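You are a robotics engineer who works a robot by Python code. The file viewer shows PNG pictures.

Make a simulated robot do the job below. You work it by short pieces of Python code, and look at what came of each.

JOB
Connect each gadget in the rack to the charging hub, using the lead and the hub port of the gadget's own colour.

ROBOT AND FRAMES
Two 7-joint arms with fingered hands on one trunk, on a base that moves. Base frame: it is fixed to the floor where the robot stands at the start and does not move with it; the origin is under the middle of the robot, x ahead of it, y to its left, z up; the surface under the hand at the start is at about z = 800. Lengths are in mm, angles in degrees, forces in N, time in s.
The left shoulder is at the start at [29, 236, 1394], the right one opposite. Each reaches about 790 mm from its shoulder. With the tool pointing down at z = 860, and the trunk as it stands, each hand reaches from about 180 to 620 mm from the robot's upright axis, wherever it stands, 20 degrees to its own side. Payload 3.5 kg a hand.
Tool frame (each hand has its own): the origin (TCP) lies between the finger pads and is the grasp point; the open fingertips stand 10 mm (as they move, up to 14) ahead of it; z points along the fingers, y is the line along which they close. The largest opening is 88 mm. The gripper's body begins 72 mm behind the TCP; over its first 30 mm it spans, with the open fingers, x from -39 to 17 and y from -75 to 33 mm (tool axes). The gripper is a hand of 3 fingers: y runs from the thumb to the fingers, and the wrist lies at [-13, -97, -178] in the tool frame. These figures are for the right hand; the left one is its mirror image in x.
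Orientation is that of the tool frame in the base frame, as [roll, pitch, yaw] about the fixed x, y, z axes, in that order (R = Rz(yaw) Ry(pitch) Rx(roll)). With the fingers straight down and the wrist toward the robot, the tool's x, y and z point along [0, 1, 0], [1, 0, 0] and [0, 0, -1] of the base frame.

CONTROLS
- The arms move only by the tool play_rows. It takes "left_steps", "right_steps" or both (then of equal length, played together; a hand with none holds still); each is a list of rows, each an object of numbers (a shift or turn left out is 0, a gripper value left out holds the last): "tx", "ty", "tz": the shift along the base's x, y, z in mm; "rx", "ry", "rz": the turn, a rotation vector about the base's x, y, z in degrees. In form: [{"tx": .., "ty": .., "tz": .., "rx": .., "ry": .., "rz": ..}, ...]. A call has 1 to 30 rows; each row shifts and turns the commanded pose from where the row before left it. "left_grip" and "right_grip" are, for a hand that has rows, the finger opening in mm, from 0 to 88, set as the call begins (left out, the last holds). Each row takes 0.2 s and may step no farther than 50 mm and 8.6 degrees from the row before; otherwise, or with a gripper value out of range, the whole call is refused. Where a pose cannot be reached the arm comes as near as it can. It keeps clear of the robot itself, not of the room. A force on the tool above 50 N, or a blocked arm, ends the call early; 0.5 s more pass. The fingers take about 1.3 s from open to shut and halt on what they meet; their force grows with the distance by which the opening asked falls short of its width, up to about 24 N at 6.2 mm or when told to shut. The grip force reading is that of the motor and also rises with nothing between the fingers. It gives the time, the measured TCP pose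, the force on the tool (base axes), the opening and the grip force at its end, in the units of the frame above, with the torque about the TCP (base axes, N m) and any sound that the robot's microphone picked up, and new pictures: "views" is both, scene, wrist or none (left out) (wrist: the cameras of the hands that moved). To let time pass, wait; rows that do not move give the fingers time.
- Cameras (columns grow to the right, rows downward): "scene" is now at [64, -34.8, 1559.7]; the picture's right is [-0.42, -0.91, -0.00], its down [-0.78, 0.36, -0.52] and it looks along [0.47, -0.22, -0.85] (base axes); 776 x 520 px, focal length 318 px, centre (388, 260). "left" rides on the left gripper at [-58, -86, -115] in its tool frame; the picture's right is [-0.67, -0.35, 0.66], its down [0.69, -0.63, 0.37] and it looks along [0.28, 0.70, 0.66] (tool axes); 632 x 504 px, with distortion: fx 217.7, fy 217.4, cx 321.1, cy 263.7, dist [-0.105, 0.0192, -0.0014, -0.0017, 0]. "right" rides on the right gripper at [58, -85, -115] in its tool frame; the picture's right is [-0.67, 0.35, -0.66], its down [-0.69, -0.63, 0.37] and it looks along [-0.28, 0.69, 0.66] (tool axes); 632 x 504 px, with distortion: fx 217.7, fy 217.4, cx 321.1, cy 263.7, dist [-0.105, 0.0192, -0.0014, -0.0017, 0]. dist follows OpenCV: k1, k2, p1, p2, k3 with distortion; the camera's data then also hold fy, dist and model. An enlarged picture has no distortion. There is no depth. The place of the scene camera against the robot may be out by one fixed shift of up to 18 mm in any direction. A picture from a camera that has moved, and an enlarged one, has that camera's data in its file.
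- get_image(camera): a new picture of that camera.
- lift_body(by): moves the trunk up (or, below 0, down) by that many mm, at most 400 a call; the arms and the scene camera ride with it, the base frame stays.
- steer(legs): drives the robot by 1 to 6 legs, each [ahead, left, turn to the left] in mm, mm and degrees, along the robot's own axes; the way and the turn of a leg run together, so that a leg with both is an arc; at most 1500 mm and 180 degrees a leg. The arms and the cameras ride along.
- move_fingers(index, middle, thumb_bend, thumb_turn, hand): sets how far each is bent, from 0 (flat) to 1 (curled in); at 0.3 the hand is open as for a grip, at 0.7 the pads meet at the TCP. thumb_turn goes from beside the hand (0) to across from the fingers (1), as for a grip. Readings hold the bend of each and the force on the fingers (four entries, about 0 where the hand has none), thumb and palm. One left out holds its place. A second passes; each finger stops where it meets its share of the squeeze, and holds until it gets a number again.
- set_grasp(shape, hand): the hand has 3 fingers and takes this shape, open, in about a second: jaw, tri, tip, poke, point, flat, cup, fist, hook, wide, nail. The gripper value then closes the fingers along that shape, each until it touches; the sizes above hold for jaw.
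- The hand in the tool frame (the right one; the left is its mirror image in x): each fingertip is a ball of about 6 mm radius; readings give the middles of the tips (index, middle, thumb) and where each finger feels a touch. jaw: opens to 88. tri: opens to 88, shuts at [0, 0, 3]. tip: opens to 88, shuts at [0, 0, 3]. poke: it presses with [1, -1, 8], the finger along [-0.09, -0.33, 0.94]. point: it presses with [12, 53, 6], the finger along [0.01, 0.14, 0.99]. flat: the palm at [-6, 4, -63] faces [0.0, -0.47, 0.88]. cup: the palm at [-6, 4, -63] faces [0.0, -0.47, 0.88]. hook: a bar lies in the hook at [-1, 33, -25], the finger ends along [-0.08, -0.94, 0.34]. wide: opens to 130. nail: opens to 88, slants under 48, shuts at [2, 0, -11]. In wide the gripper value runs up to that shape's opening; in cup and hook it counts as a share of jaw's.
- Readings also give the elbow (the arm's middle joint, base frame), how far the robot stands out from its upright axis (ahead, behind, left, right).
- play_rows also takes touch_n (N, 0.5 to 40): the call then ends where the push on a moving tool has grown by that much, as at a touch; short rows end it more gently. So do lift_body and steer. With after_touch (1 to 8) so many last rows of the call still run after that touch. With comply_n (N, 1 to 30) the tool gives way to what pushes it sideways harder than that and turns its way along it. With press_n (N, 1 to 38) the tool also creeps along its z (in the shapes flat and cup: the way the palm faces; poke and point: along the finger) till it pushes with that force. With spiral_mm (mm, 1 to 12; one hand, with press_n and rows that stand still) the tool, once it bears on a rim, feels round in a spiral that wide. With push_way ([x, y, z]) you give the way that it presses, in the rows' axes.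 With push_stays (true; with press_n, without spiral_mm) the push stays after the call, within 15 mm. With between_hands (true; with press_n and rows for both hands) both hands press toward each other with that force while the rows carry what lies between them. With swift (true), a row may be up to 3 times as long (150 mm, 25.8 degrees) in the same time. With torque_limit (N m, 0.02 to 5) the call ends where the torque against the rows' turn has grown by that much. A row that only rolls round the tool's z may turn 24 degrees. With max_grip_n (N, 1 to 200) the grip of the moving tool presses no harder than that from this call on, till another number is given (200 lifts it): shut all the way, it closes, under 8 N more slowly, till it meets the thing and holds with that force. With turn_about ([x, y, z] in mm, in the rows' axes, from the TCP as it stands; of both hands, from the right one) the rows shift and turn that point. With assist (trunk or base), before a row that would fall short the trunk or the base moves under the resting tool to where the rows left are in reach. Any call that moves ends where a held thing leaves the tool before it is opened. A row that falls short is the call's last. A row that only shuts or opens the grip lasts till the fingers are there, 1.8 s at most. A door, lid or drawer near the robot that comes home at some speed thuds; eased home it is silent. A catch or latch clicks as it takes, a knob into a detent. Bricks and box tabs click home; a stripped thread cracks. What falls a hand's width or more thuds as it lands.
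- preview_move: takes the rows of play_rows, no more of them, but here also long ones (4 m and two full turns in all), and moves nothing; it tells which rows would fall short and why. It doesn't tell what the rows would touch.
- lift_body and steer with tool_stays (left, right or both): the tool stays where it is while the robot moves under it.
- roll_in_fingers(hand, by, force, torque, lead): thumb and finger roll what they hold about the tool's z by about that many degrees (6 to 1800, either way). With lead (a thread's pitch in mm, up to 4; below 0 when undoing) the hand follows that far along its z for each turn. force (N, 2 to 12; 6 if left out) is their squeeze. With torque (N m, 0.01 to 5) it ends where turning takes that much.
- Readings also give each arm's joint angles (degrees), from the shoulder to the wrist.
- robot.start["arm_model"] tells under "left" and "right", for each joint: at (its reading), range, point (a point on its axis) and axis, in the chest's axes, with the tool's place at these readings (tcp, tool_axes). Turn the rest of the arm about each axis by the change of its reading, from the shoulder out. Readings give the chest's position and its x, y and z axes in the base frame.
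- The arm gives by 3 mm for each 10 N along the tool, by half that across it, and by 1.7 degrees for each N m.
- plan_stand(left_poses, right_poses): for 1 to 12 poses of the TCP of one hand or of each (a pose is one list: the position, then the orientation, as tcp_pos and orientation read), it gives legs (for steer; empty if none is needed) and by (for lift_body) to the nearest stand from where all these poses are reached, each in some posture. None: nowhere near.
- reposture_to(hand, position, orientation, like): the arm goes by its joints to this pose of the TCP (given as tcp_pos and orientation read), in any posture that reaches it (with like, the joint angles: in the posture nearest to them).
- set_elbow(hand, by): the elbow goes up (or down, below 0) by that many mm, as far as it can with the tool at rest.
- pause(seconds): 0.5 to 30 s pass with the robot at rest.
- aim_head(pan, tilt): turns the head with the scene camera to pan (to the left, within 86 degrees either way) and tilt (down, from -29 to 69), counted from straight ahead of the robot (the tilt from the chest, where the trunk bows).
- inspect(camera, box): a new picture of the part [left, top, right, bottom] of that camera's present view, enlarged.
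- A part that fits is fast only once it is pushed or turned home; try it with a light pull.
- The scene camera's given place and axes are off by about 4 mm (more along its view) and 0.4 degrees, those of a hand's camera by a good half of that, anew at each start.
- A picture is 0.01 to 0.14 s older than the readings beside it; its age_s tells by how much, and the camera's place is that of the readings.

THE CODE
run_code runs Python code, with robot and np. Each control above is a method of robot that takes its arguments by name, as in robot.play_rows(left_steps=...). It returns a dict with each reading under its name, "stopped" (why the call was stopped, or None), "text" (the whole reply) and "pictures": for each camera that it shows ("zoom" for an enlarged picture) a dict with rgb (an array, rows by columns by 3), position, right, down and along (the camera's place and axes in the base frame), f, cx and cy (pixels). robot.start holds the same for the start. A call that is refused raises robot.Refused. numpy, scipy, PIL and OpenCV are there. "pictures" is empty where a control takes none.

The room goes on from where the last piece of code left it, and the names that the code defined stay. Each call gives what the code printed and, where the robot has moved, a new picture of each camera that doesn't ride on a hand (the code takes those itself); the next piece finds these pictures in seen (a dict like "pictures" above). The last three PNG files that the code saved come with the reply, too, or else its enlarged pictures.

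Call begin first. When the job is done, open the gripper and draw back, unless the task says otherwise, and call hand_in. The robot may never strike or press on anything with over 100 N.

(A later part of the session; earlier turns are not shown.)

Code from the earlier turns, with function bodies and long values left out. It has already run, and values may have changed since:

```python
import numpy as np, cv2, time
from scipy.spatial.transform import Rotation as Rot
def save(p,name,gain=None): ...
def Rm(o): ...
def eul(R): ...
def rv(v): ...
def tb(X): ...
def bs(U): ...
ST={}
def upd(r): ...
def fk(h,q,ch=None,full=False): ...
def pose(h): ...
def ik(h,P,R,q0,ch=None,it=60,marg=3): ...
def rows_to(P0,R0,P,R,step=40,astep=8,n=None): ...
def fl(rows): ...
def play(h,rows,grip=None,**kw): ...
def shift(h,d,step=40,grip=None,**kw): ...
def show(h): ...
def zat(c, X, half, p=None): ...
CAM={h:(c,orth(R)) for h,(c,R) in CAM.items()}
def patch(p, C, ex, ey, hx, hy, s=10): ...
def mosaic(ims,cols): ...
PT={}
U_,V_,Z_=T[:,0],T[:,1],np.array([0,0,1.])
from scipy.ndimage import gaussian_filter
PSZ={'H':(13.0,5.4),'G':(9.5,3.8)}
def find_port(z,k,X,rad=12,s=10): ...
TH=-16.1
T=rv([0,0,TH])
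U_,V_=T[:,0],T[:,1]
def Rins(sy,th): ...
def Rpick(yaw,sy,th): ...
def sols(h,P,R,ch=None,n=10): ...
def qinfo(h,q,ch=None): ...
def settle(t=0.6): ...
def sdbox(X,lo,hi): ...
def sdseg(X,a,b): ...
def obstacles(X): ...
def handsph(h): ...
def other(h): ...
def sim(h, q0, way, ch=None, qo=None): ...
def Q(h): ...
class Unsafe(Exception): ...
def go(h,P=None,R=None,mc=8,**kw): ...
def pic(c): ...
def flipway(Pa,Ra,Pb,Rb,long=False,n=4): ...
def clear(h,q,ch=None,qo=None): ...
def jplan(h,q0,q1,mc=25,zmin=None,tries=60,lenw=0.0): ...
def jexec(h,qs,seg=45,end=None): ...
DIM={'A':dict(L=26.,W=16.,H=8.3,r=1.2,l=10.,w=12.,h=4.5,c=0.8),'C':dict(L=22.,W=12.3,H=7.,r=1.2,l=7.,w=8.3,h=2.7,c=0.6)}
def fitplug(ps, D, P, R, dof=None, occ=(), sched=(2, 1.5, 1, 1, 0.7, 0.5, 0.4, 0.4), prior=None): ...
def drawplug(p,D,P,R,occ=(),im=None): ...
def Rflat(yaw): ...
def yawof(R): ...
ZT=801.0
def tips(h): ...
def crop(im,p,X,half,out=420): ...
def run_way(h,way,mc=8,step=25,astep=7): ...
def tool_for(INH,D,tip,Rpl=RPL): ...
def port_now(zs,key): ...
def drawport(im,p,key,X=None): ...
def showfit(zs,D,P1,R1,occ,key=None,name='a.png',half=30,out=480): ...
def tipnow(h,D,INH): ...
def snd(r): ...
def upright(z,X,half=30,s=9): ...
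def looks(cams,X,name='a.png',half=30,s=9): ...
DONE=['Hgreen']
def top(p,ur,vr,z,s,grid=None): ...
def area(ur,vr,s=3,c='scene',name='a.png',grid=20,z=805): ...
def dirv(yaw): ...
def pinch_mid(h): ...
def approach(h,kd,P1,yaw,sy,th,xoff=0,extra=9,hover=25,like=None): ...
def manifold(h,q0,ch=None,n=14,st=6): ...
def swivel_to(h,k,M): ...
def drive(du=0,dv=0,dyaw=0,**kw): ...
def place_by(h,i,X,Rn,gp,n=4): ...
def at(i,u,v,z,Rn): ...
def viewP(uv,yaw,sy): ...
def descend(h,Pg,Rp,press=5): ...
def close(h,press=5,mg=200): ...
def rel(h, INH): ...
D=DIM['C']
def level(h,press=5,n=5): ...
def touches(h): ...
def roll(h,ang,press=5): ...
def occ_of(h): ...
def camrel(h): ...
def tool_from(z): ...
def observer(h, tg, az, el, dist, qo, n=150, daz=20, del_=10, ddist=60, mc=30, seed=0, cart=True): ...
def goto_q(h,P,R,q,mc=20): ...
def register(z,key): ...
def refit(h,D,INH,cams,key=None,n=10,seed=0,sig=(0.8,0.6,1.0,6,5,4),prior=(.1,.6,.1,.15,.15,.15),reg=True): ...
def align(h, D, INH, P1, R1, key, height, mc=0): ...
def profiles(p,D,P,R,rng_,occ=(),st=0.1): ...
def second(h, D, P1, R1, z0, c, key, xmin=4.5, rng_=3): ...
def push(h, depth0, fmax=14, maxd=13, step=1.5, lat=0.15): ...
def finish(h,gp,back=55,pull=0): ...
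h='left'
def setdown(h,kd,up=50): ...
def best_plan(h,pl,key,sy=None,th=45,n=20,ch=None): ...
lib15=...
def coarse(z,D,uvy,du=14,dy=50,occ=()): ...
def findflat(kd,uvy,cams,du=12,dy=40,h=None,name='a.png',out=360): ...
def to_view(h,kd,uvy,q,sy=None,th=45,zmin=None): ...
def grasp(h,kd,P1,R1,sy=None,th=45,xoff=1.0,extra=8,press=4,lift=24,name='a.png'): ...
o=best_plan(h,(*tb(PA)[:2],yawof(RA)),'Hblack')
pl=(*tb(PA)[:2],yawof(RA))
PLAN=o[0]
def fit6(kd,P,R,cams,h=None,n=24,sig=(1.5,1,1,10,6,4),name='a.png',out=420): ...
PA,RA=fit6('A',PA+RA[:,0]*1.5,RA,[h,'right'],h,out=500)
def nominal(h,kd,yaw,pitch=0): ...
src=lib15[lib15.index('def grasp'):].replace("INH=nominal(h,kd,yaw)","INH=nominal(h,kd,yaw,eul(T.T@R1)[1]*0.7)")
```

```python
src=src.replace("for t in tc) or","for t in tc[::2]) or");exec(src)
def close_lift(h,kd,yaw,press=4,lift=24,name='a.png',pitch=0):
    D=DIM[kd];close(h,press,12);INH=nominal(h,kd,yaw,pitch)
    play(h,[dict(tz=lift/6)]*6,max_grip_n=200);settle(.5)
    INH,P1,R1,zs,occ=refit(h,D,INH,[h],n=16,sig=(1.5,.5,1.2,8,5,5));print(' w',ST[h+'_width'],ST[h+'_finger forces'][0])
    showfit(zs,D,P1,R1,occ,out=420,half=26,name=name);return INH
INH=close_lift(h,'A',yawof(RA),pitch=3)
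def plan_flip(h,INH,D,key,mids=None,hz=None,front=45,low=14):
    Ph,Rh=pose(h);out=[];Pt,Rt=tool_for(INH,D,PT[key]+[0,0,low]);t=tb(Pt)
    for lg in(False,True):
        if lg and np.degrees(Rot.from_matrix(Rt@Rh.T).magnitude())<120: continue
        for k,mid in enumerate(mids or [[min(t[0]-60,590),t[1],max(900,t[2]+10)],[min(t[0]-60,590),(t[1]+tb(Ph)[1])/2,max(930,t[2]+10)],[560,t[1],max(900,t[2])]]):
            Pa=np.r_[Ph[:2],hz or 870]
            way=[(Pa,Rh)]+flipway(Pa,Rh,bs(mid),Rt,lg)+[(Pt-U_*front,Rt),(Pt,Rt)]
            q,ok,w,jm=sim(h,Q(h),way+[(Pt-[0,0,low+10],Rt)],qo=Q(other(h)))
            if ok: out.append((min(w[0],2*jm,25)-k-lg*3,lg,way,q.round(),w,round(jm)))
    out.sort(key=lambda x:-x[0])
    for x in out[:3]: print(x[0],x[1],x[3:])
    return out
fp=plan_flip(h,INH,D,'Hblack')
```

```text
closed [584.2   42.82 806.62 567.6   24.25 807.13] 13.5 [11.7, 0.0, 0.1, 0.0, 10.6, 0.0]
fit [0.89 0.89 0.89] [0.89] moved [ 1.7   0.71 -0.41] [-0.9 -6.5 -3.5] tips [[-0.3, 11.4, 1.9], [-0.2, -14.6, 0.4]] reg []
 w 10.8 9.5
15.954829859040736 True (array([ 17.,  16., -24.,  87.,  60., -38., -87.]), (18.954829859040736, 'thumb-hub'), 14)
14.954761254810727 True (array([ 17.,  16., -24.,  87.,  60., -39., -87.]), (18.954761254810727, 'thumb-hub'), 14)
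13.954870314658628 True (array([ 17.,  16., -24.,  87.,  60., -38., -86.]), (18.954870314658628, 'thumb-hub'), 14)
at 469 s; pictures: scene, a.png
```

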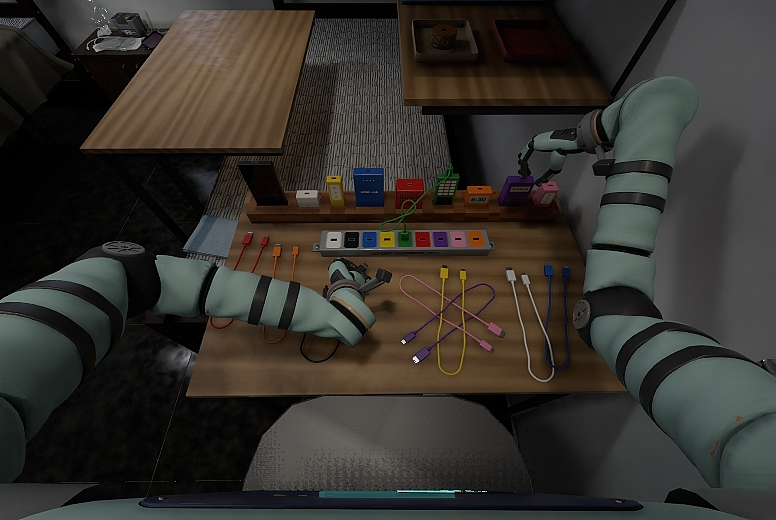

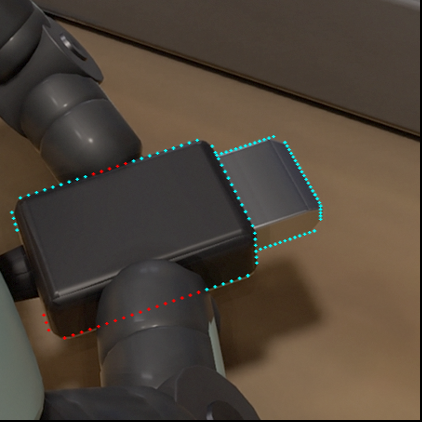

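```python
def observer(h,tg,az,el,dist,qo,n=150,daz=20,del_=10,ddist=60,mc=30,seed=0,zmin=900,tcm=55):
    rg=np.random.default_rng(seed);out=[];q0=Q(h);P0,R0=pose(h);m=1 if h=='right' else -1
    for i in range(n):
        a=az+rg.uniform(-1,1)*daz;e=np.radians(el+rg.uniform(-1,1)*del_);d=dist+rg.uniform(-1,1)*ddist
        v=dirv(a)*np.cos(e)+Z_*np.sin(e);cp=np.array(tg)+v*d
        nx,ny=-m*rg.uniform(0.15,0.9),rg.uniform(-0.75,0.35)
        dt=CAM[h][1]@np.array([nx,ny,1.]);dt/=np.linalg.norm(dt)
        R=Rot.align_vectors([-v],[R0@dt])[0].as_matrix()@R0;R=rv(v*rg.normal(0,35))@R
        P=cp-R@CAM[h][0];tc=min(x[0] for x in obstacles((P@T)[None]).values());t=tb(P)
        if tc<tcm or P[2]<zmin or (t[0]>620 and P[2]<950) or (t[0]>700 and P[2]<985): continue
        q,ok=ik(h,P,R,q0,it=25)
        if not ok: continue
        c=clear(h,q,qo=qo);jm=qinfo(h,q)[0]
        if c[0]<mc or jm<8: continue
        out.append((np.abs(q-q0).sum()/15+d/15+abs(a-az)/4+np.degrees(e)/3-min(c[0],60)/5,P,R,q,c,round(a),round(np.degrees(e)),round(d)))
    out.sort(key=lambda x:x[0])
    for x in out[:2]: print('obs',tb(x[1]).round(),x[3].round(),x[4:])
    return out
ob=observer('right',PT['Hblack'],-88,32,280,fp[0][3],n=400)
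goto_q('right',*ob[0][1:4]);show('right')
run_way(h,fp[0][2][:-1],step=20,astep=6);settle();show(h)
INH,P1,R1,zs,occ=refit(h,D,INH,[h],'Hblack',n=24,sig=(1,.6,1.5,12,8,8),prior=(.1,.6,.1,.04,.04,.04),reg=False)
showfit(zs,D,P1,R1,occ,'Hblack',out=420,half=30);save(pic('right'),'b.png',0.7)
```

```text
obs [688.   3. 952.] [  46.   -8.   23.   51.  101. -103.  -85.] ((53.962056857927465, 'wrist-Ggreen'), -100, 29, 221)
obs [ 709. -106. 1019.] [  38.   -0.   21.   71.  114. -106. -115.] ((84.0094605636397, 'cam-Gpurple'), -90, 25, 322)
right tb [688.48   5.13 951.6 ] z [ 0.33  0.72 -0.6 ] y [-0.3   0.69  0.66] F [-1.1, 0.2, 0.5] w 15.7 ff [0.0, 0.0, 0.0, 0.0, 0.0, 0.0] q [ 44.   5.  -9.  52. 123. -83. -91.] elb [ 391. -259. 1033.]
left tb [620.33  47.59 863.3 ] z [ 0.8  -0.05 -0.6 ] y [-0.02 -1.    0.06] F [0.6, 0.5, -0.4] w 10.4 ff [10.1, 0.0, 0.0, 0.1, 10.0, 0.1] q [ 11.  20. -27. 102.  50. -42. -72.] elb [242. 305. 960.]
fit [0.97 0.97 0.96] [0.96] moved [ 0.5   0.51 -0.75] [-0.   0.2  1.9] tips [[-0.4, 10.9, 2.7], [-0.9, -14.4, 2.4]] reg []
  tip-port [-43.69  -2.93  12.72] ang [-0.4  0.1  1.8]
at 482 s; pictures: scene, a.png, b.png
```

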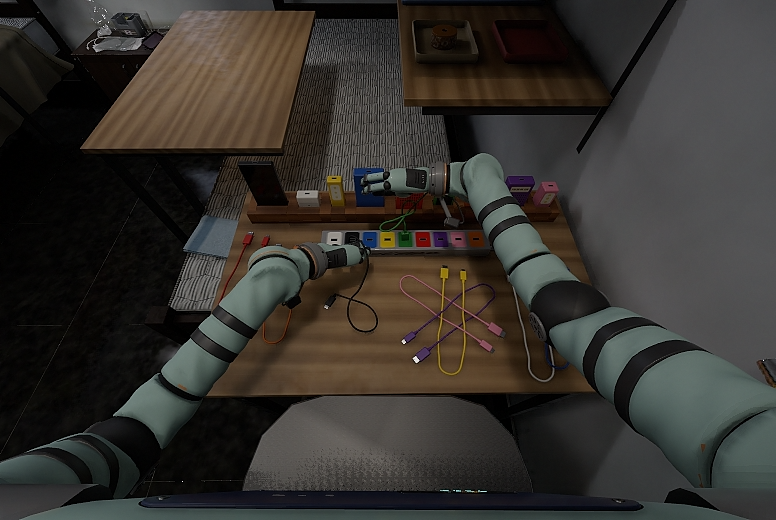

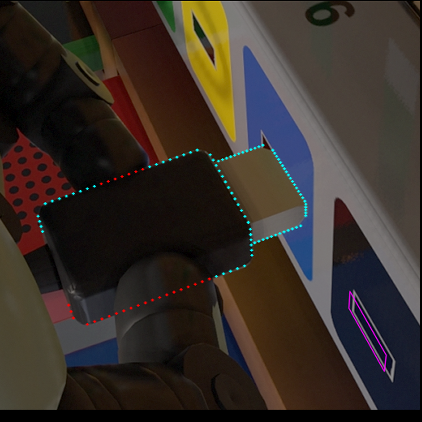

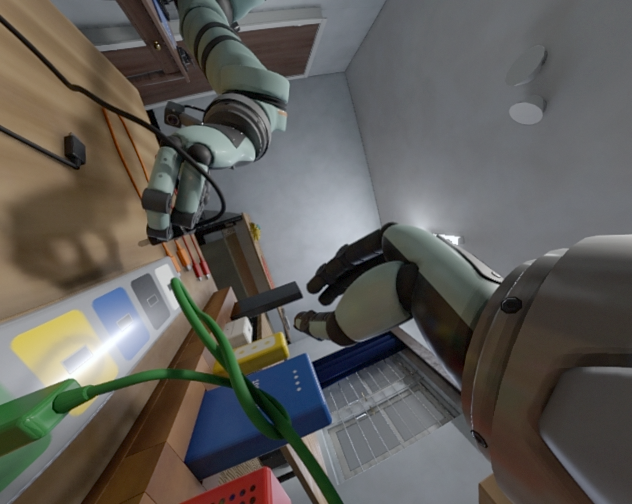

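```python
def register(z,key):
    d0=PT[key]-z['position'];el=np.degrees(np.arcsin(-d0[2]/np.linalg.norm(d0)))
    f=find_port(z,key,PT[key],rad=5 if el>18 else 11)
    if f is None or f[2]<0.65: return z,None
    d=f[0]-z['position'];d/=np.linalg.norm(d);e=PT[key]-f[0];e-=d*(e@d)
    if np.linalg.norm(e)>3.5: return z,None
    z=dict(z);z['position']=z['position']+e;return z,tb(e).round(2)
def check(h,D,INH,key,sec=True,n=12,name='a.png'):
    INH,P1,R1,zs,occ=refit(h,D,INH,[h],key,n=n)
    im=drawport(drawplug(zs[0],D,P1,R1,occ),zs[0],key);ims=[crop(im,zs[0],P1+R1[:,0]*12,24,420)];P2=P1
    if sec:
        P2,i1,i2=second(h,D,P1,R1,zs[0],other(h) if sec is True else sec,key);ims+=[i1,i2]
    save(mosaic(ims,3),name);return INH,P1,R1,P2
align(h,D,INH,P1,R1,'Hblack',6);show(h)
INH,P1,R1,P2=check(h,D,INH,'Hblack')
```

```text
left tb [663.21  51.23 854.6 ] z [ 0.8  -0.04 -0.6 ] y [-0.03 -1.    0.03] F [1.0, 0.3, -0.5] w 10.4 ff [10.2, 0.0, 0.0, 0.1, 10.1, 0.0] q [ 19.  20. -28.  92.  55. -40. -76.] elb [279. 302. 971.]
fit [0.9 0.9 0.9] [0.91] moved [ 0.12  0.17 -0.24] [1.  0.5 0.3] tips [[-0.5, 10.8, 2.7], [-1.1, -14.5, 2.9]] reg [array([0.23, 0.28, 0.07])]
  tip-port [-0.04 -0.13  5.6 ] ang [1.3 0.3 0.1]
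second view: score 0.79 slide -1.20 across 0.90 reg None tip-port [-0.98  0.55  5.92]
at 485 s; pictures: scene, a.png
```

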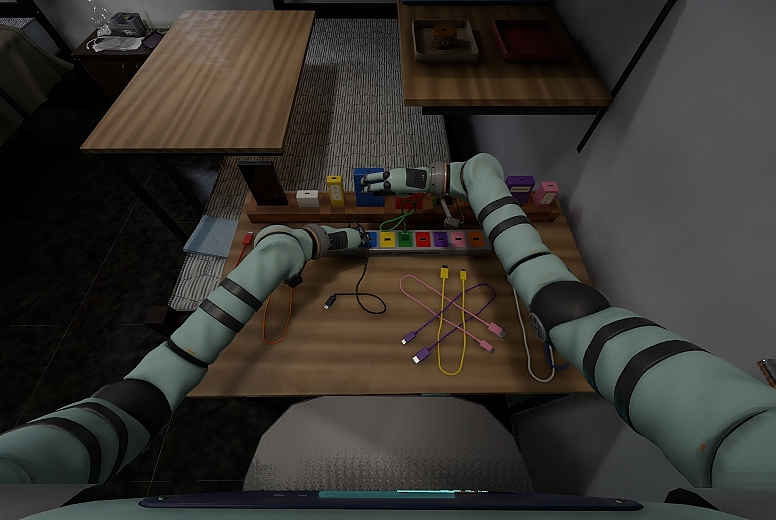

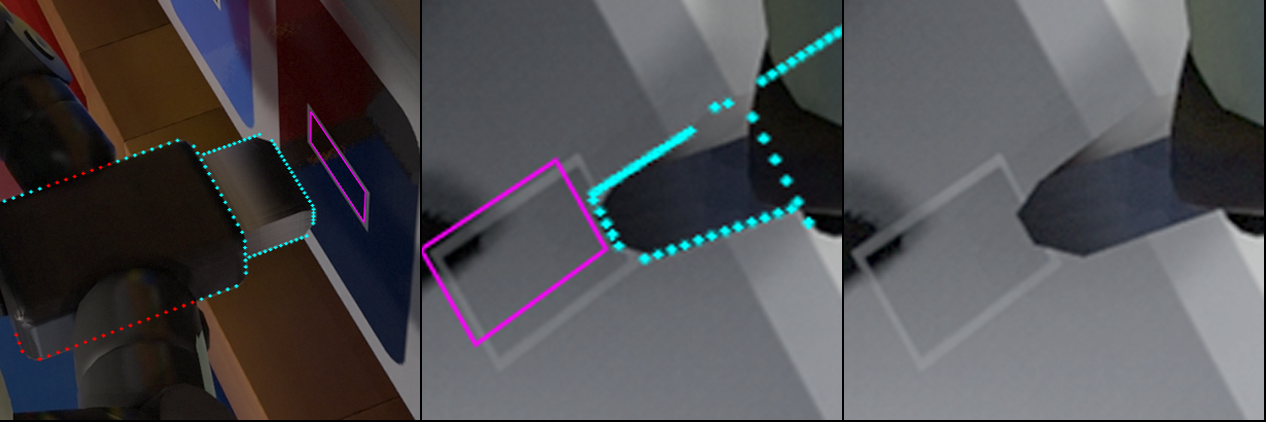

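```python
def find_rim(z,key,X,rad=4,s=10):
    w,h_=PSZ[key[0]];a,b=w/2+0.38,h_/2+0.38
    im=patch(z,X,-V_,-U_,rad+a+2,rad+b+2,s).astype(np.float32);gr=gaussian_filter(im.min(2),1.5);k=7
    ry=np.clip(np.minimum(gr-np.roll(gr,k,0),gr-np.roll(gr,-k,0)),0,6)+0.5*np.clip(gr-0.5*(np.roll(gr,k,0)+np.roll(gr,-k,0)),0,30)/5
    rx=np.clip(np.minimum(gr-np.roll(gr,k,1),gr-np.roll(gr,-k,1)),0,6)+0.5*np.clip(gr-0.5*(np.roll(gr,k,1)+np.roll(gr,-k,1)),0,30)/5
    A,B=int(round(a*s)),int(round(b*s));ky=np.zeros((2*B+1,2*A+1),np.float32);kx=ky.copy();ky[0]=ky[-1]=1;kx[:,0]=kx[:,-1]=1
    sc=(cv2.matchTemplate(ry,ky,cv2.TM_CCORR)/ky.sum()+cv2.matchTemplate(rx,kx,cv2.TM_CCORR)/kx.sum())/2
    sc=gaussian_filter(sc,1.5)[20:-20,20:-20];i,j=np.unravel_index(sc.argmax(),sc.shape)
    return np.array(X)-V_*(j-(sc.shape[1]-1)/2)/s-U_*(i-(sc.shape[0]-1)/2)/s,float(sc.max())
def register(z,key):
    d0=PT[key]-z['position'];el=np.degrees(np.arcsin(-d0[2]/np.linalg.norm(d0)))
    f=find_port(z,key,PT[key],rad=5 if el>18 else 11)
    if f is None or f[2]<0.7:
        f=find_rim(z,key,PT[key],rad=5 if el>18 else 9)
        if f[1]<3: return z,None
    d=f[0]-z['position'];d/=np.linalg.norm(d);e=PT[key]-f[0];e-=d*(e@d)
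    if np.linalg.norm(e)>3.5: return z,None
    z=dict(z);z['position']=z['position']+e;return z,tb(e).round(2)
INH,P1,R1,P2=check(h,D,INH,'Hblack',n=3)
```

```text
fit [0.91 0.91 0.9 ] [0.9] moved [-0.07 -0.17  0.26] [-0.7  0.   0.1] tips [[-0.4, 10.9, 2.6], [-1.0, -14.4, 2.5]] reg [array([0.23, 0.28, 0.07])]
  tip-port [-0.29  0.02  5.67] ang [0.5 0.3 0.2]
second view: score 0.84 slide -1.35 across -0.00 reg [-0.87 -0.16 -0.56] tip-port [-1.34  0.79  6.03]
at 485 s; pictures: a.png
```

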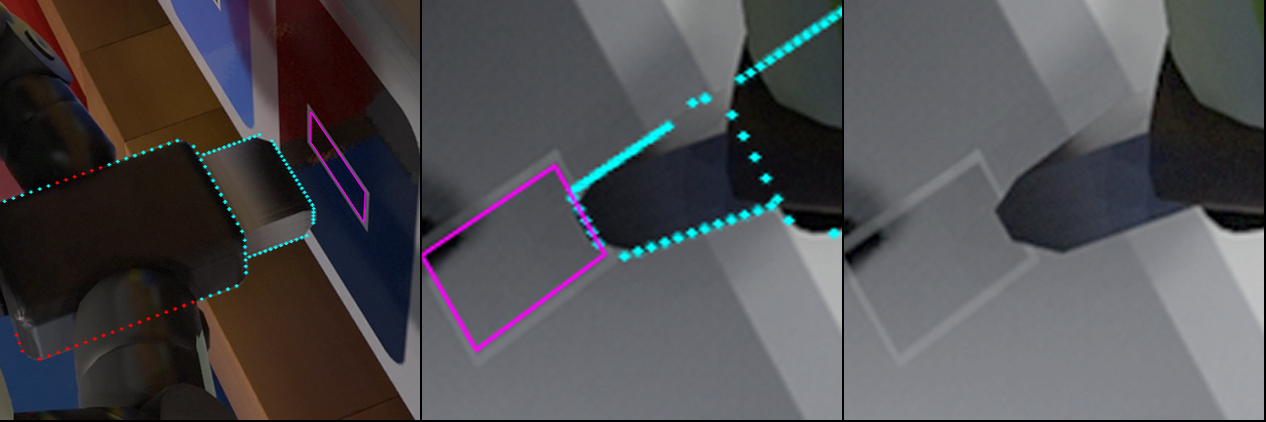

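```python
def insert(h,D,P2,R1,key,f1=6,name='a.png'):
    e=P2+R1[:,0]*(D['L']/2+D['l'])-PT[key]
    shift(h,[-e[0],-e[1],-(e[2]-2.5)],step=1.2);play(h,[{}]*2)
    d,sn=push(h,2.5,fmax=f1,step=1.3,maxd=12)
    zs=looks([h,other(h)],PT[key]+[0,0,10],name,22,9);return d,sn
d,sn=insert(h,D,P2,R1,'Hblack')
```

```text
1.2:[0.1, 0.1, -0.2] -0.1:[-0.2, -0.2, 0.2] -1.4:[0.1, -0.1, 1.7] -2.7:[0.1, 0.3, 1.6] -4.0:[-0.6, -0.0, 2.9] -5.3:[-0.2, -0.6, 3.8] -6.6:[1.0, -0.7, 6.5] [] w 8.9 22.8
at 493 s; pictures: scene, a.png
```

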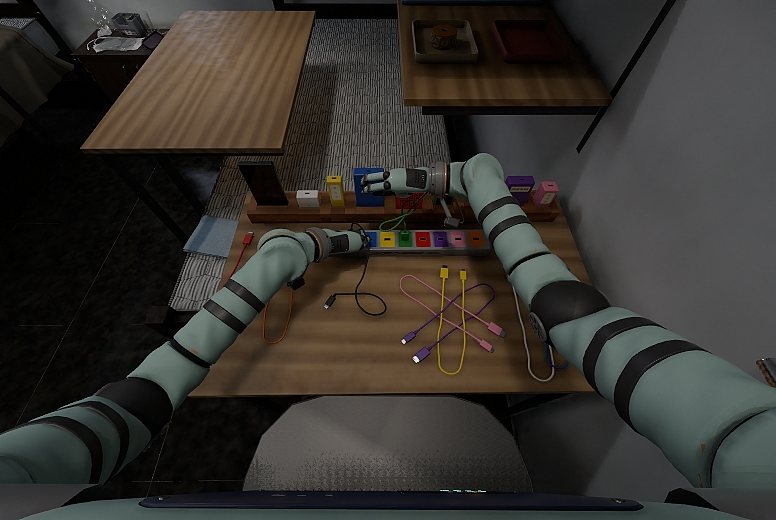

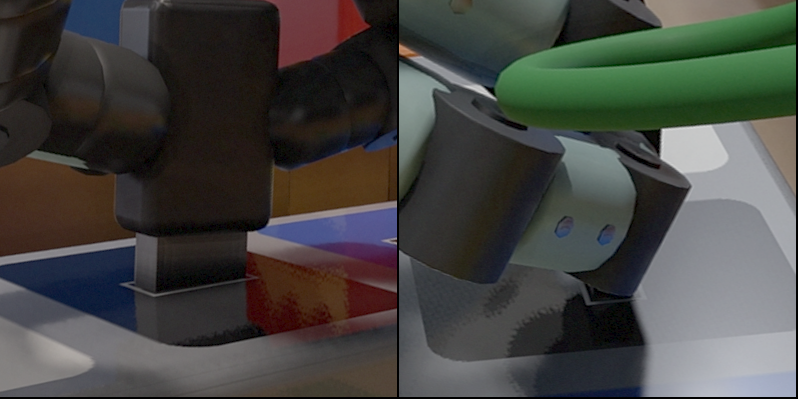

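```python
d,sn=push(h,d,fmax=15,maxd=22,step=1.4);print(touches(h))
zs=looks([h],PT['Hblack']+[0,0,10],'a.png',22,9)
if sn:
    finish(h,24,pull=2.5);DONE.append('Hblack')
    zs=looks([h],PT['Hblack']+[0,0,15],'b.png',40,5)
```

```text
-8.0:[0.5, -0.8, 7.8] -9.4:[0.1, -0.1, 9.4] -10.8:[-0.7, 0.5, 10.6] -12.2:[-0.9, 0.4, 12.3] -13.6:[-0.9, 0.8, 13.7] -15.0:[-0.9, 1.0, 15.2] [] w 9.7 23.3
[([655.2, 41.5, 844.4], [-0.0, 2.0, 0.1]), None, ([659.7, 59.0, 843.1], [3.5, -4.1, -3.3])]
at 499 s; pictures: scene, a.png
```

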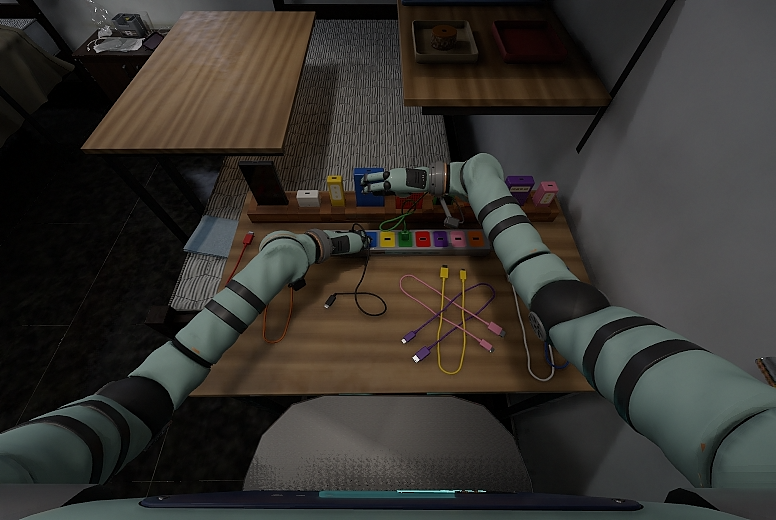

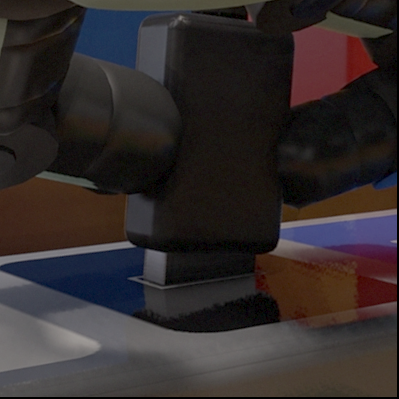

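```python
for i in range(3):
    dd=bs([-0.3,0.6,0]);r=play(h,[dict(tx=dd[0],ty=dd[1])]+[{}]*3);print(tb(r['left_mean force']),snd(r))
    if snd(r): break
sn=any('snap' in s for s in snd(r))
if not sn: d,sn=push(h,d,fmax=20,maxd=24,step=1.2,lat=0.3)
zs=looks([h],PT['Hblack']+[0,0,10],'a.png',22,9)
```

```text
[-1.54 -0.56 12.75] []
[-1.16 -2.26 13.63] []
[ 0.2  -2.85 12.17] []
-16.2:[-0.1, -2.6, 13.5] -17.4:[1.0, -0.7, 15.2] -18.6:[0.1, -0.4, 15.4] ['heard: snap'] w 9.6 24.6
at 504 s; pictures: scene, a.png
```

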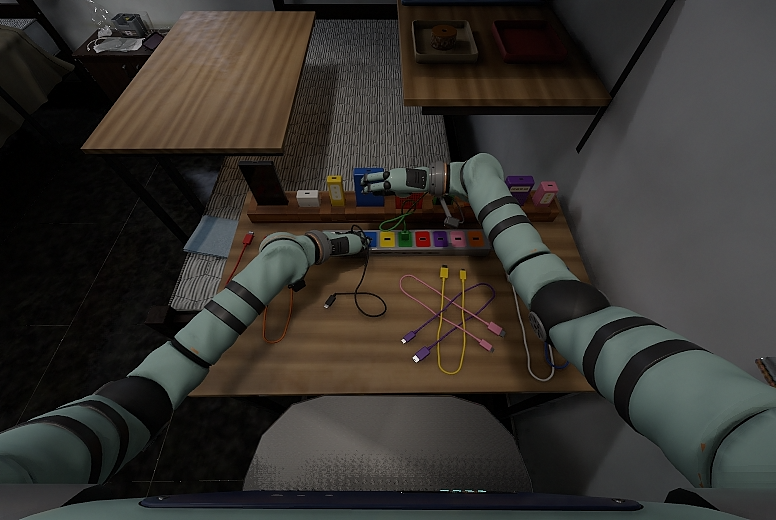

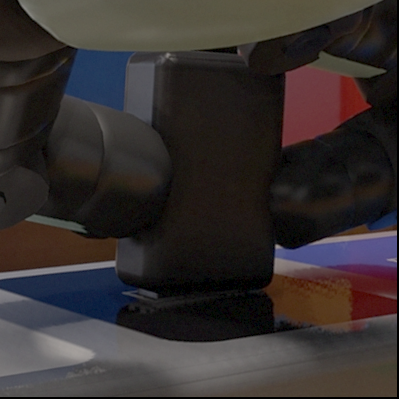

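```python
finish(h,24,pull=2.5);DONE.append('Hblack')
zs=looks([h],PT['Hblack']+[0,0,15],'b.png',40,5)
go(h,bs([560,190,930]),Rins(-1,40))
RPARK=(bs([690,-300,985]),Rm([180,0,135+TH]),np.array([45,5,33,84,69,-132,-7.]))
go('right',pose('right')[0]+bs([-10,-40,60]))
q,ok=ik('right',RPARK[0],RPARK[1],RPARK[2]);goto_q('right',RPARK[0],RPARK[1],q);settle();show('right')
zz=area((420,720),(-80,220),2.4,grid=20)
```

```text
home 17.63 []
eased -2.27
[]
move off by 3.4 mm 0.5 deg
path 2 (50.186004659681146, 'wrist-wall') [ 682. -300.  985.] [ 710.  -54. 1016.]
right tb [ 688.47 -300.25  985.6 ] z [-0. -0. -1.] y [ 0.71  0.71 -0.  ] F [-0.2, 0.0, 0.2] w 15.7 ff [0.0, 0.0, 0.0, 0.0, 0.0, 0.0] q [  44.    7.   30.   84.   70. -130.   -6.] elb [ 388. -283. 1038.]
at 521 s; pictures: scene, b.png, a.png
```

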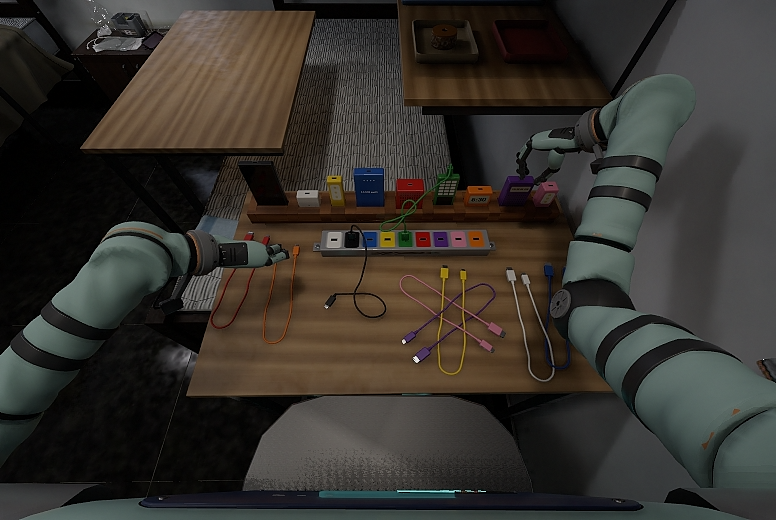

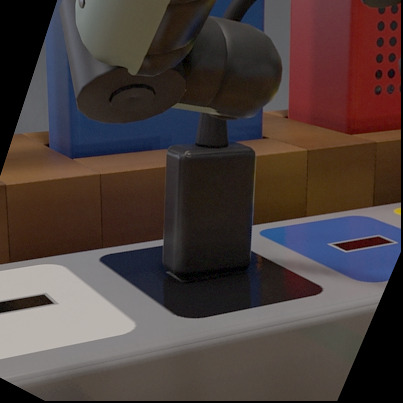

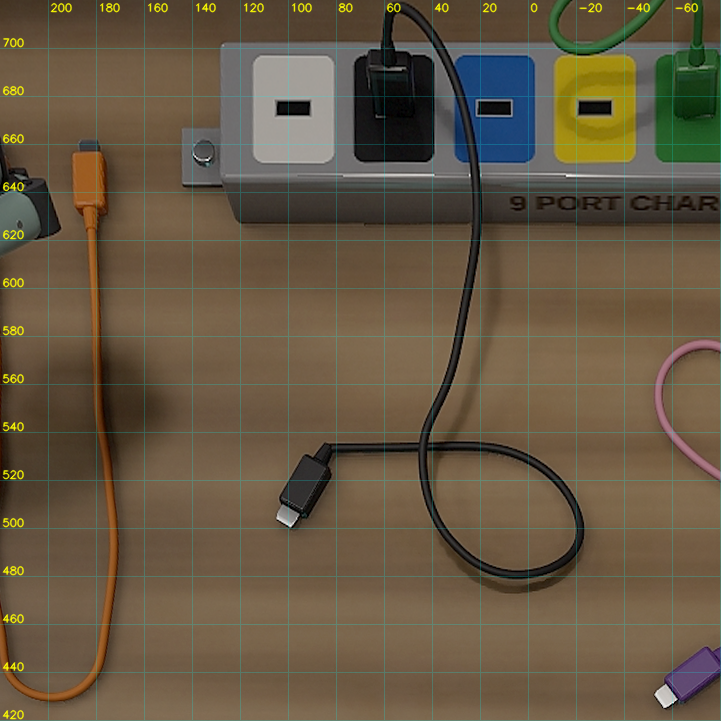

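```python
lib16=r'''
def wrap(a): return (a+180)%360-180
def Pv_(uv,z): return bs([uv[0],uv[1],z])
def plan_relay(h,src,dst,via=None,n=10,th=90,zc=835,ch=None,turn=None):
    out=[];dy=wrap(dst[2]-src[2]) if turn is None else turn
    for sy in(1,-1):
        R0=Rpick(src[2],sy,th);P0=Pv_(src,797)
        pts=[src]+(via or [])+[dst];way=[(P0,R0),(Pv_(src,zc),R0)];k=max(3,int(abs(dy)/50)+1)
        L=np.r_[0,np.cumsum([np.hypot(b[0]-a[0],b[1]-a[1])+1 for a,b in zip(pts[:-1],pts[1:])])];L/=L[-1]
        for s in sorted(set(list(np.linspace(0,1,k+1)[1:])+list(L[1:]))):
            way.append((Pv_([np.interp(s,L,[p[0] for p in pts]),np.interp(s,L,[p[1] for p in pts])],zc),Rpick(src[2]+dy*s,sy,th)))
        q0,ok=ik(h,P0+[0,0,90],R0,Q(h),ch)
        for q in ([q0] if ok else [])+sols(h,P0+[0,0,90],R0,ch,n):
            if clear(h,q,ch)[0]<15: continue
            q2,ok,w,jm=sim(h,q,way+[(Pv_(dst,797),way[-1][1])],ch,qo=Q(other(h)) if ch is None else None)
            if ok: out.append((min(w[0]+5,2*jm,28)-np.abs(q-Q(h)).sum()/60,sy,q,way[2:],w,round(jm),q2))
    out.sort(key=lambda x:-x[0])
    for x in out[:2]: print('relay',x[1],x[2].round(),x[6].round(),x[4:6])
    return out
def to_view90(h,uvy,sy,q,th=90):
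    Rp=Rpick(uvy[2],sy,th);m=1 if h=='right' else -1
    Pv=Pv_(uvy,832)-Rp[:,0]*m*38+Rp[:,1]*8
    Pu=Pv+[0,0,60];q,ok=ik(h,Pu,Rp,q);assert ok
    goto_q(h,Pu,Rp,q);go(h,Pv,Rp,step=20,mc=3);settle(.5)
def grasp90(h,kd,P1,R1,sy,xoff=0,extra=8,th=90):
    yaw=yawof(R1);Pg,Rp=approach(h,kd,P1,yaw,sy,th,xoff=xoff,extra=extra,hover=14)
    descend(h,Pg,Rp,3);tc=touches(h);print(' touches',[None if t is None else t[0] for t in tc])
    if any(t is not None and t[0][2]>803.5 for t in tc[::2]) or tips(h)[[0,2],2].max()>811:
        save(zat(h,pose(h)[0],60),'a.png',0.6);raise Unsafe('finger stands on something')
    close(h,3,12);play(h,[dict(tz=4.)]*4,max_grip_n=200)
    if ST[h+'_width']<DIM[kd]['W']-8: raise Unsafe('no plug in hand')
'''
open('lib16.py','w').write(lib16);exec(lib16)
PC,RC=findflat('C',(519,93,150),['scene'])
src_=(*tb(PC)[:2],yawof(RC));dst=(565,115,-20)
rp=plan_relay(h,src_,dst,turn=-170)
o=best_plan(h,dst,'Gblack')
```

```text
found C [517.85  92.67] 146.7 [0.7  0.69 0.69]
relay 1 [  52.   47.  -63.   95. -102.   82.   80.] [  85.   20. -122.   86. -137.   89.  -42.] ((32.00945019003598, 'thumb-table'), 25)
relay 1 [  47.   44.  -55.   94. -110.   89.   78.] [  82.   21. -119.   86. -141.   93.  -44.] ((32.009248957967316, 'thumb-table'), 23)
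True [  51.   37.  -91.  112.   49. -133. -131.] [ 36.  33.  -4.  76.  92. -76. -81.] ((26.187881427570233, 'knuckle-table'), (43.141269365112514, 'thumb-Gblack'), 21)
False [  4.  12. -39. 111. -12. -99. 157.] [ 74.  66. -94.  77. -22.  22.  39.] ((15.81827711570223, 'fore-trunk'), (31.216581705181312, 'fore-trunk'), 8)
at 521 s; pictures: a.png
```

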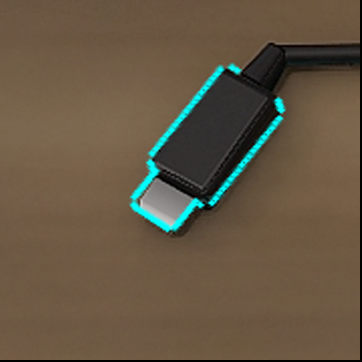

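```python
def relay(h,kd,src,rp,view=True):
    _,sy,q,way=rp[:4]
    play(h,[{}]*2,grip=DIM[kd]['W']+8)
    to_view90(h,src,sy,q)
    P1,R1=findflat(kd,src,[h],du=4,dy=12,h=h,name='b.png')
    if np.hypot(*(tb(P1)[:2]-src[:2]))>4.5 or abs(wrap(yawof(R1)-src[2]))>12: raise Unsafe('plug elsewhere')
    grasp90(h,kd,P1,R1,sy)
    run_way(h,way,step=12,astep=6,mc=3);setdown(h,kd);settle(.8)
shift(h,[0,0,30])
relay(h,'C',src_,rp[0]);show(h)
go(h,pose(h)[0]+bs([30,90,60]));settle()
zz=area((420,720),(-80,220),2.0,grid=20)
```

```text
path 2 (np.float64(77.00432530164676), 'tcp') [543. -26. 892.] [ 681.  189. 1082.]
found C [517.5   92.92] 149.5 [0.75 0.75 0.75]
STOP stopped in row 9 (left hand): the force on the tool changed by as much as was asked; the commanded pose now lies on the row's line, as far along as the tool got
tips [510.09  76.87 806.77 526.89 105.62 806.05] F [0.54 0.05 2.02] [3.0, 0.1, 0.0, 0.1, 0.5, 0.1]
 touches [[509.4, 81.1, 800.8], None, [526.9, 102.8, 800.3]]
closed [512.35  84.98 805.44 524.79 103.89 806.56] 9.5 [10.7, 0.0, 0.0, 0.0, 10.0, 0.0]
STOP stopped in row 8 (left hand): the force on the tool changed by as much as was asked; the commanded pose now lies on the row's line, as far along as the tool got
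left tb [563.86 115.6  858.9 ] z [-0. -0. -1.] y [ 0.39  0.92 -0.  ] F [-0.3, 1.0, 0.7] w 22.4 ff [0.1, 0.0, 0.0, 0.0, 0.0, 0.0] q [  94.   25. -122.   98. -133.   91.  -41.] elb [ 492.  221. 1256.]
at 560 s; pictures: scene, b.png, a.png
```

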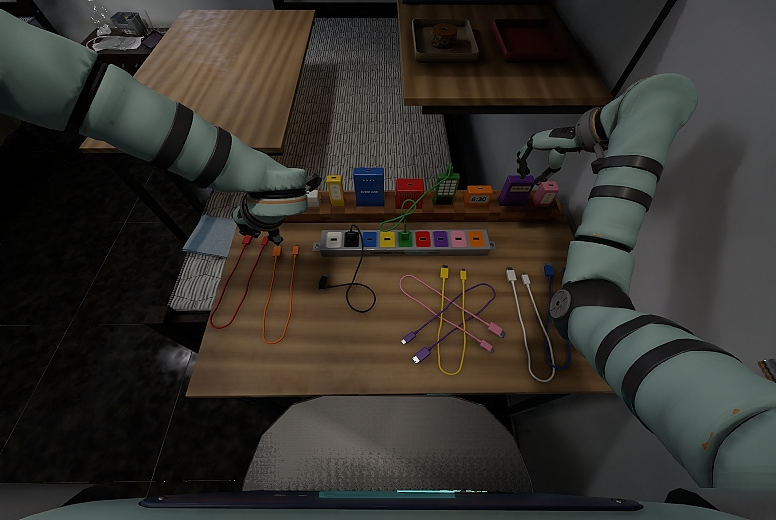

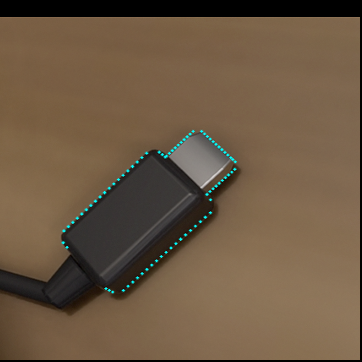

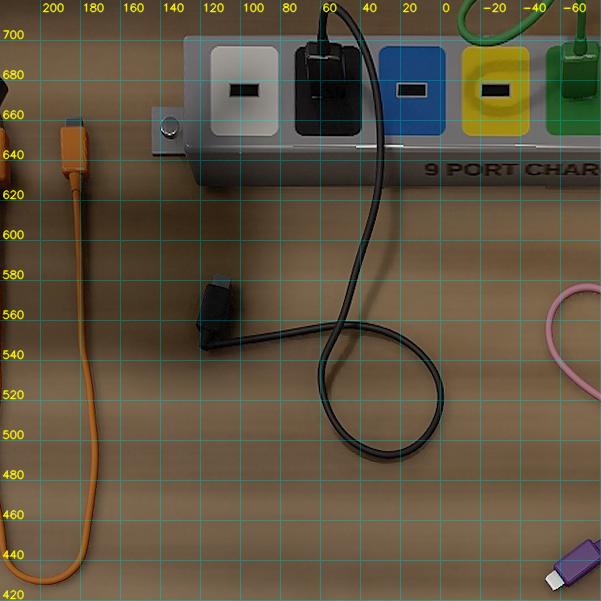

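```python
_obs0=obstacles;CZ=[False]
def obstacles(X):
    o=_obs0(X)
    for k in DONE:
        c=tb(PT[k]);o['plug'+k]=sdbox(X,[c[0]-4.5,c[1]-8,c[2]],[c[0]+4.5,c[1]+8,c[2]+(27 if k[0]=='H' else 30)])
    if CZ[0]: o['cables']=sdbox(X,[640,-420,790],[800,270,900])
    return o
_jplan0=jplan
def jplan(h,q0,q1,mc=25,zmin=None,tries=60,lenw=0.0):
    CZ[0]=True
    try: return _jplan0(h,q0,q1,mc,zmin,tries,lenw)
    finally: CZ[0]=False
PC,RC=findflat('C',(566,113,-15),['scene'])
pl=(*tb(PC)[:2],yawof(RC));o=best_plan(h,pl,'Gblack')
to_view(h,'C',pl,o[0][2]);show(h)
PC,RC=findflat('C',pl,[h],du=5,dy=16,h=h,name='b.png')
D=DIM['C'];INH=grasp(h,'C',PC,RC,th=43,xoff=2.0)
```

```text
found C [564.84 113.24] -14.2 [0.27 0.27 0.27]
False [ 31.  30. -69. 110. 111. 137. -71.] [  66.   66.  -81.   78.  148.  -25. -114.] ((26.188088851070916, 'knuckle-table'), (43.14396278144403, 'thumb-Gblack'), 13)
True [  47.   34.  -86.  110.   55. -142. -125.] [ 37.  17.  19.  77.  80. -96. -82.] ((26.18489566057326, 'knuckle-table'), (43.140634998616406, 'thumb-Gblack'), 4)
path 3 (np.float64(42.19463067006951), 'tcp') [474. -10. 911.] [ 625.  249. 1163.]
Traceback (most recent call last):
  File "code109", line 15, in <module>
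    to_view(h,'C',pl,o[0][2]);show(h)
    ~~~~~~~^^^^^^^^^^^^^^^^^^
Refused: it found no way there; nothing moved
at 563 s; pictures: scene, a.png
```

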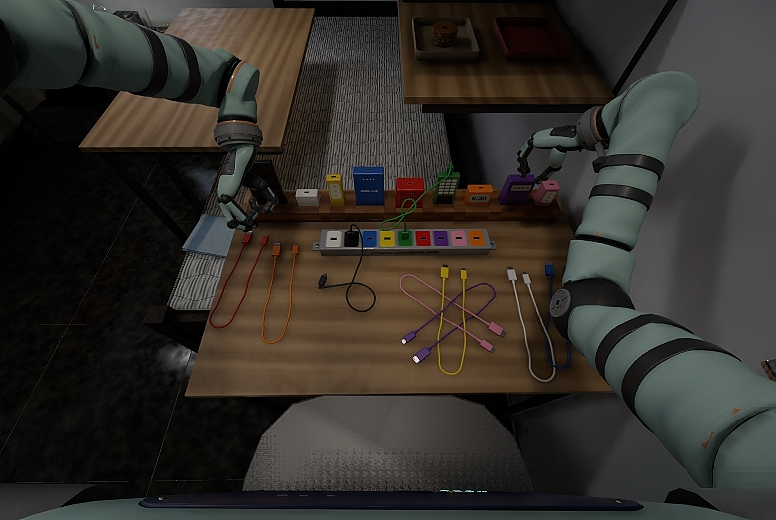

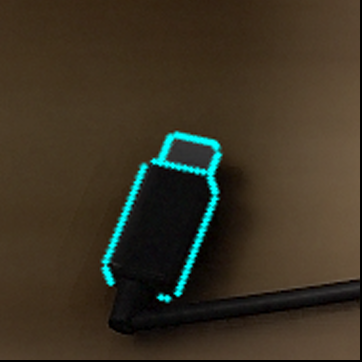

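```python
show(h)
def selfd(h,q):
    P,R,pts,axs=fk(h,q,None,True);hs,hr,nm=handsph(h);X=P+hs@R.T
    return np.round([sdseg(X[[7,8,6,0]],pts[3],pts[4]+(pts[5]-pts[4])*0.75)[i] for i in range(4)])
for q in [Q(h),o[0][2],o[1][2],[74,8,-104,85,70,-124,-123],[89,7,-97,93,111,-153,-93],[43,11,5,114,66,-153,79]]: print(np.round(q),selfd(h,np.array(q,float)))
q7=np.arange(-170,171,34)
for q6 in range(-160,161,32): print(q6,[int(selfd(h,np.array([40,30,-60,90,0,q6,x]))[0]) for x in q7])
```

```text
left tb [ 569.17  172.19 1000.8 ] z [-0.29 -0.45 -0.84] y [-0.9   0.44  0.07] F [0.1, 0.0, 0.2] w 22.1 ff [0.0, 0.0, 0.1, 0.0, 0.0, 0.1] q [ 101.   41. -129.   67.  -64.  120.  -58.] elb [ 477.  291. 1312.]
[ 101.   41. -129.   67.  -64.  120.  -58.] [123. 103. 150. 115.]
[ 31.  30. -69. 110. 111. 137. -71.] [121. 100. 142. 107.]
[  47.   34.  -86.  110.   55. -142. -125.] [110.  91. 139. 104.]
[  74    8 -104   85   70 -124 -123] [105.  87. 146. 113.]
[  89    7  -97   93  111 -153  -93] [ 94.  76. 133. 100.]
[  43   11    5  114   66 -153   79] [ 91.  75. 122. 108.]
-160 [127, 119, 103, 81, 45, 3, 48, 78, 101, 118, 126]
-128 [128, 114, 92, 63, 29, 45, 76, 101, 120, 131, 132]
-96 [129, 111, 88, 67, 58, 74, 97, 118, 133, 139, 135]
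-64 [127, 112, 95, 83, 84, 96, 113, 128, 138, 140, 134]
-32 [125, 116, 108, 104, 106, 112, 121, 129, 134, 134, 129]
0 [122, 122, 122, 122, 122, 122, 122, 122, 122, 122, 122]
32 [119, 128, 133, 134, 131, 123, 114, 107, 104, 106, 114]
64 [118, 132, 139, 139, 131, 117, 99, 85, 82, 92, 108]
96 [118, 133, 139, 135, 122, 102, 79, 55, 60, 83, 106]
128 [120, 131, 133, 124, 106, 82, 46, 21, 57, 86, 109]
160 [123, 127, 121, 106, 84, 50, 4, 42, 75, 98, 116]
at 563 s; pictures: none, as the robot has not moved
```

```python
_clear1=clear
def clear(h,q,ch=None,qo=None):
    b=_clear1(h,q,ch,qo)
    if abs(q[5])>55 and abs(q[6])<100:
        P,R,pts,axs=fk(h,q,ch,True);hs,hr,nm=handsph(h);X=P+hs[7:8]@R.T
        b=min(b,(float(sdseg(X,pts[3],pts[4]+(pts[5]-pts[4])*0.75)[0]-62),'cam-forearm'))
    return b
def repose(h,q1,mc=25,zmin=None,end=None,lenw=0.0):
    for k in range(4):
        qs,w,Ps=jplan(h,Q(h),q1,mc+3*k,zmin,tries=60+60*k,lenw=lenw if k==0 else 0.002);t=Ps@T
        print('path',len(qs),w,t.min(0).round(),t.max(0).round())
        if w[0]<8: continue
        try: return jexec(h,qs,end=end)
        except robot.Refused as e: print('refused',e,Q(h).round())
    raise Unsafe('no path')
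o=best_plan(h,pl,'Gblack',n=40)
PLAN=[x for x in o if x[2][5]<0 and x[6]>=8 and x[5][0]>20];print(len(PLAN));PLAN=PLAN[0] if PLAN else o[0];print(PLAN)
to_view(h,'C',pl,PLAN[2]);show(h)
PC,RC=findflat('C',pl,[h],du=5,dy=16,h=h,name='b.png')
D=DIM['C'];INH=grasp(h,'C',PC,RC,th=43,xoff=2.0)
```

```text
False [ 33.  30. -69. 111. 111. 138. -71.] [  67.   66.  -81.   78.  148.  -25. -113.] ((26.189450193073526, 'knuckle-table'), (43.144412195969146, 'thumb-Gblack'), 12)
True [  86.   22. -126.  110.   77. -119.  -98.] [  58.   64.  -65.   78.  131.  -31. -100.] ((25.03944646848737, 'cam-forearm'), (17.887970130958948, 'cam-forearm'), 19)
0
(np.float64(24.916024102793983), False, array([ 33.,  30., -69., 111., 111., 138., -71.]), array([  67.,   66.,  -81.,   78.,  148.,  -25., -113.]), (26.189450193073526, 'knuckle-table'), (43.144412195969146, 'thumb-Gblack'), 12)
path 2 (55.51466754538238, 'cam-forearm') [471.  -2. 911.] [ 626.  138. 1174.]
refused it found no way there; nothing moved [ 101.   41. -129.   67.  -64.  120.  -58.]
path 4 (33.3179302648025, 'wrist-table') [515. 130. 911.] [ 571.  162. 1031.]
refused it found no way there; nothing moved [  86.   47. -128.   70.  -33.  129.  -69.]
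path 4 (33.47832889047464, 'wrist-trunk') [508. 105. 916.] [ 562.  146. 1027.]
refused it found no way there; nothing moved [  78.   59. -134.   93.   16.  105.  -72.]
path 4 (35.47050136796196, 'wrist-trunk') [522. 122. 912.] [564. 151. 995.]
refused it found no way there; nothing moved [  78.   59. -134.   93.   16.  105.  -72.]
Traceback (most recent call last):
  File "code111", line 18, in <module>
    to_view(h,'C',pl,PLAN[2]);show(h)
    ~~~~~~~^^^^^^^^^^^^^^^^^^
  File "code111", line 15, in repose
    raise Unsafe('no path')
Unsafe: no path
at 567 s; pictures: scene
```

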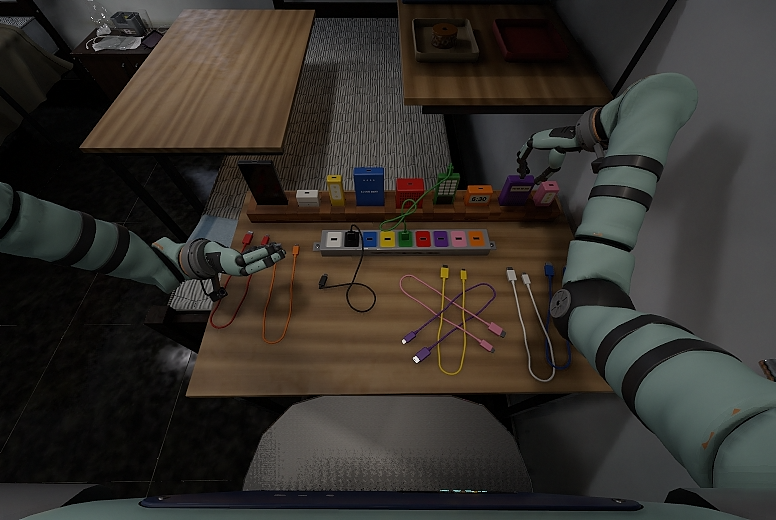

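```python
show(h)
Rp=Rpick(pl[2],1,45);Pu=viewP(pl,pl[2],1)+Rp[:,2]*11+[0,0,81]
P0,R0=pose(h)
print(robot.preview_move(left_steps=fl(rows_to(P0,R0,Pu,Rp)))['text'])
print(sim(h,Q(h),[(Pu,Rp)]))
w=flipway(P0,R0,Pu,Rp,True);print(sim(h,Q(h),w))
rows=[];a,b=P0,R0
for P,R in w: rows+=rows_to(a,b,P,R,40,20);a,b=P,R
print(robot.preview_move(left_steps=fl(rows))['text'])
```

```text
left tb [523.44 134.84 992.7 ] z [ 0.47 -0.88 -0.13] y [-0.64 -0.44  0.63] F [0.3, -0.1, 0.9] w 22.1 ff [0.0, 0.1, 0.1, 0.1, 0.1, 0.0] q [  78.   59. -134.   93.   16.  105.  -72.] elb [ 418.  411. 1232.]
every row is in reach
left fingertips at the last pose, as now bent (base frame): [[565.0, -3.0, 920.0], [531.0, -6.0, 935.0], [547.0, -31.0, 922.0]]
(array([ 45.6 ,  40.06, -81.  , 122.98, 110.18, 157.28, -73.23]), True, (14.6495795016764, 'wrist-trunk'), np.float64(3.0))
(array([ 108.24,    8.96, -144.  ,  121.38, -157.61,   95.92,   34.93]), True, (16.503346563641713, 'cam-forearm'), np.float64(3.0))
every row is in reach
left fingertips at the last pose, as now bent (base frame): [[566.0, -3.0, 921.0], [532.0, -6.0, 935.0], [547.0, -32.0, 922.0]]
at 567 s; pictures: scene
```

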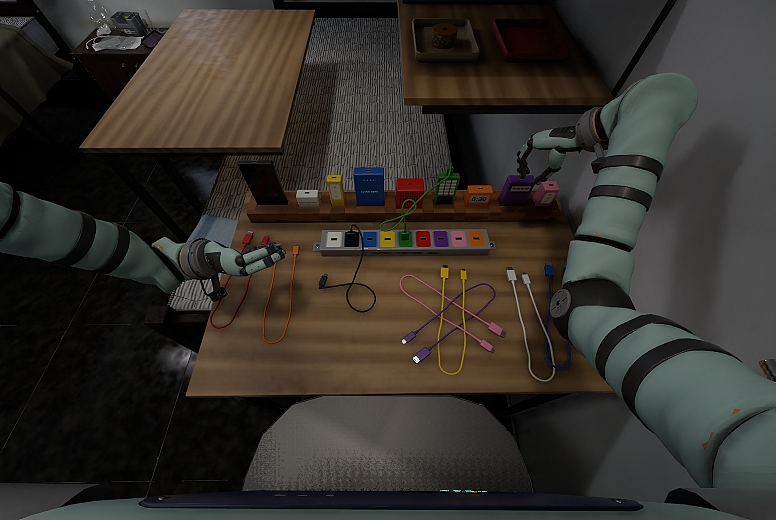

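```python
drive(du=-50,dv=30);show(h)
o=best_plan(h,pl,'Gblack',n=30)
def cart_to(h,P,R,mc=10):
    P0,R0=pose(h);out=[]
    for lg in(False,True):
      for up in(0,60):
        w=flipway(P0,R0,P,R,lg,6);w=[(p+[0,0,up*np.sin(np.pi*(i+1)/6)],r) for i,(p,r) in enumerate(w)]
        CZ[0]=True;s=sim(h,Q(h),w,qo=Q(other(h)));CZ[0]=False
        if s[1] and s[2][0]>=mc: out.append((w,)+s)
    return out
for x in cart_to(h,Pu,Rp): print(x[1].round(),x[3:])
```

```text
Traceback (most recent call last):
  File "code113", line 1, in <module>
    drive(du=-50,dv=30);show(h)
    ~~~~~^^^^^^^^^^^^^^
Unsafe: right(-28.990165813595254, 'cam-forearm')
at 567 s; pictures: none, as the robot has not moved
```

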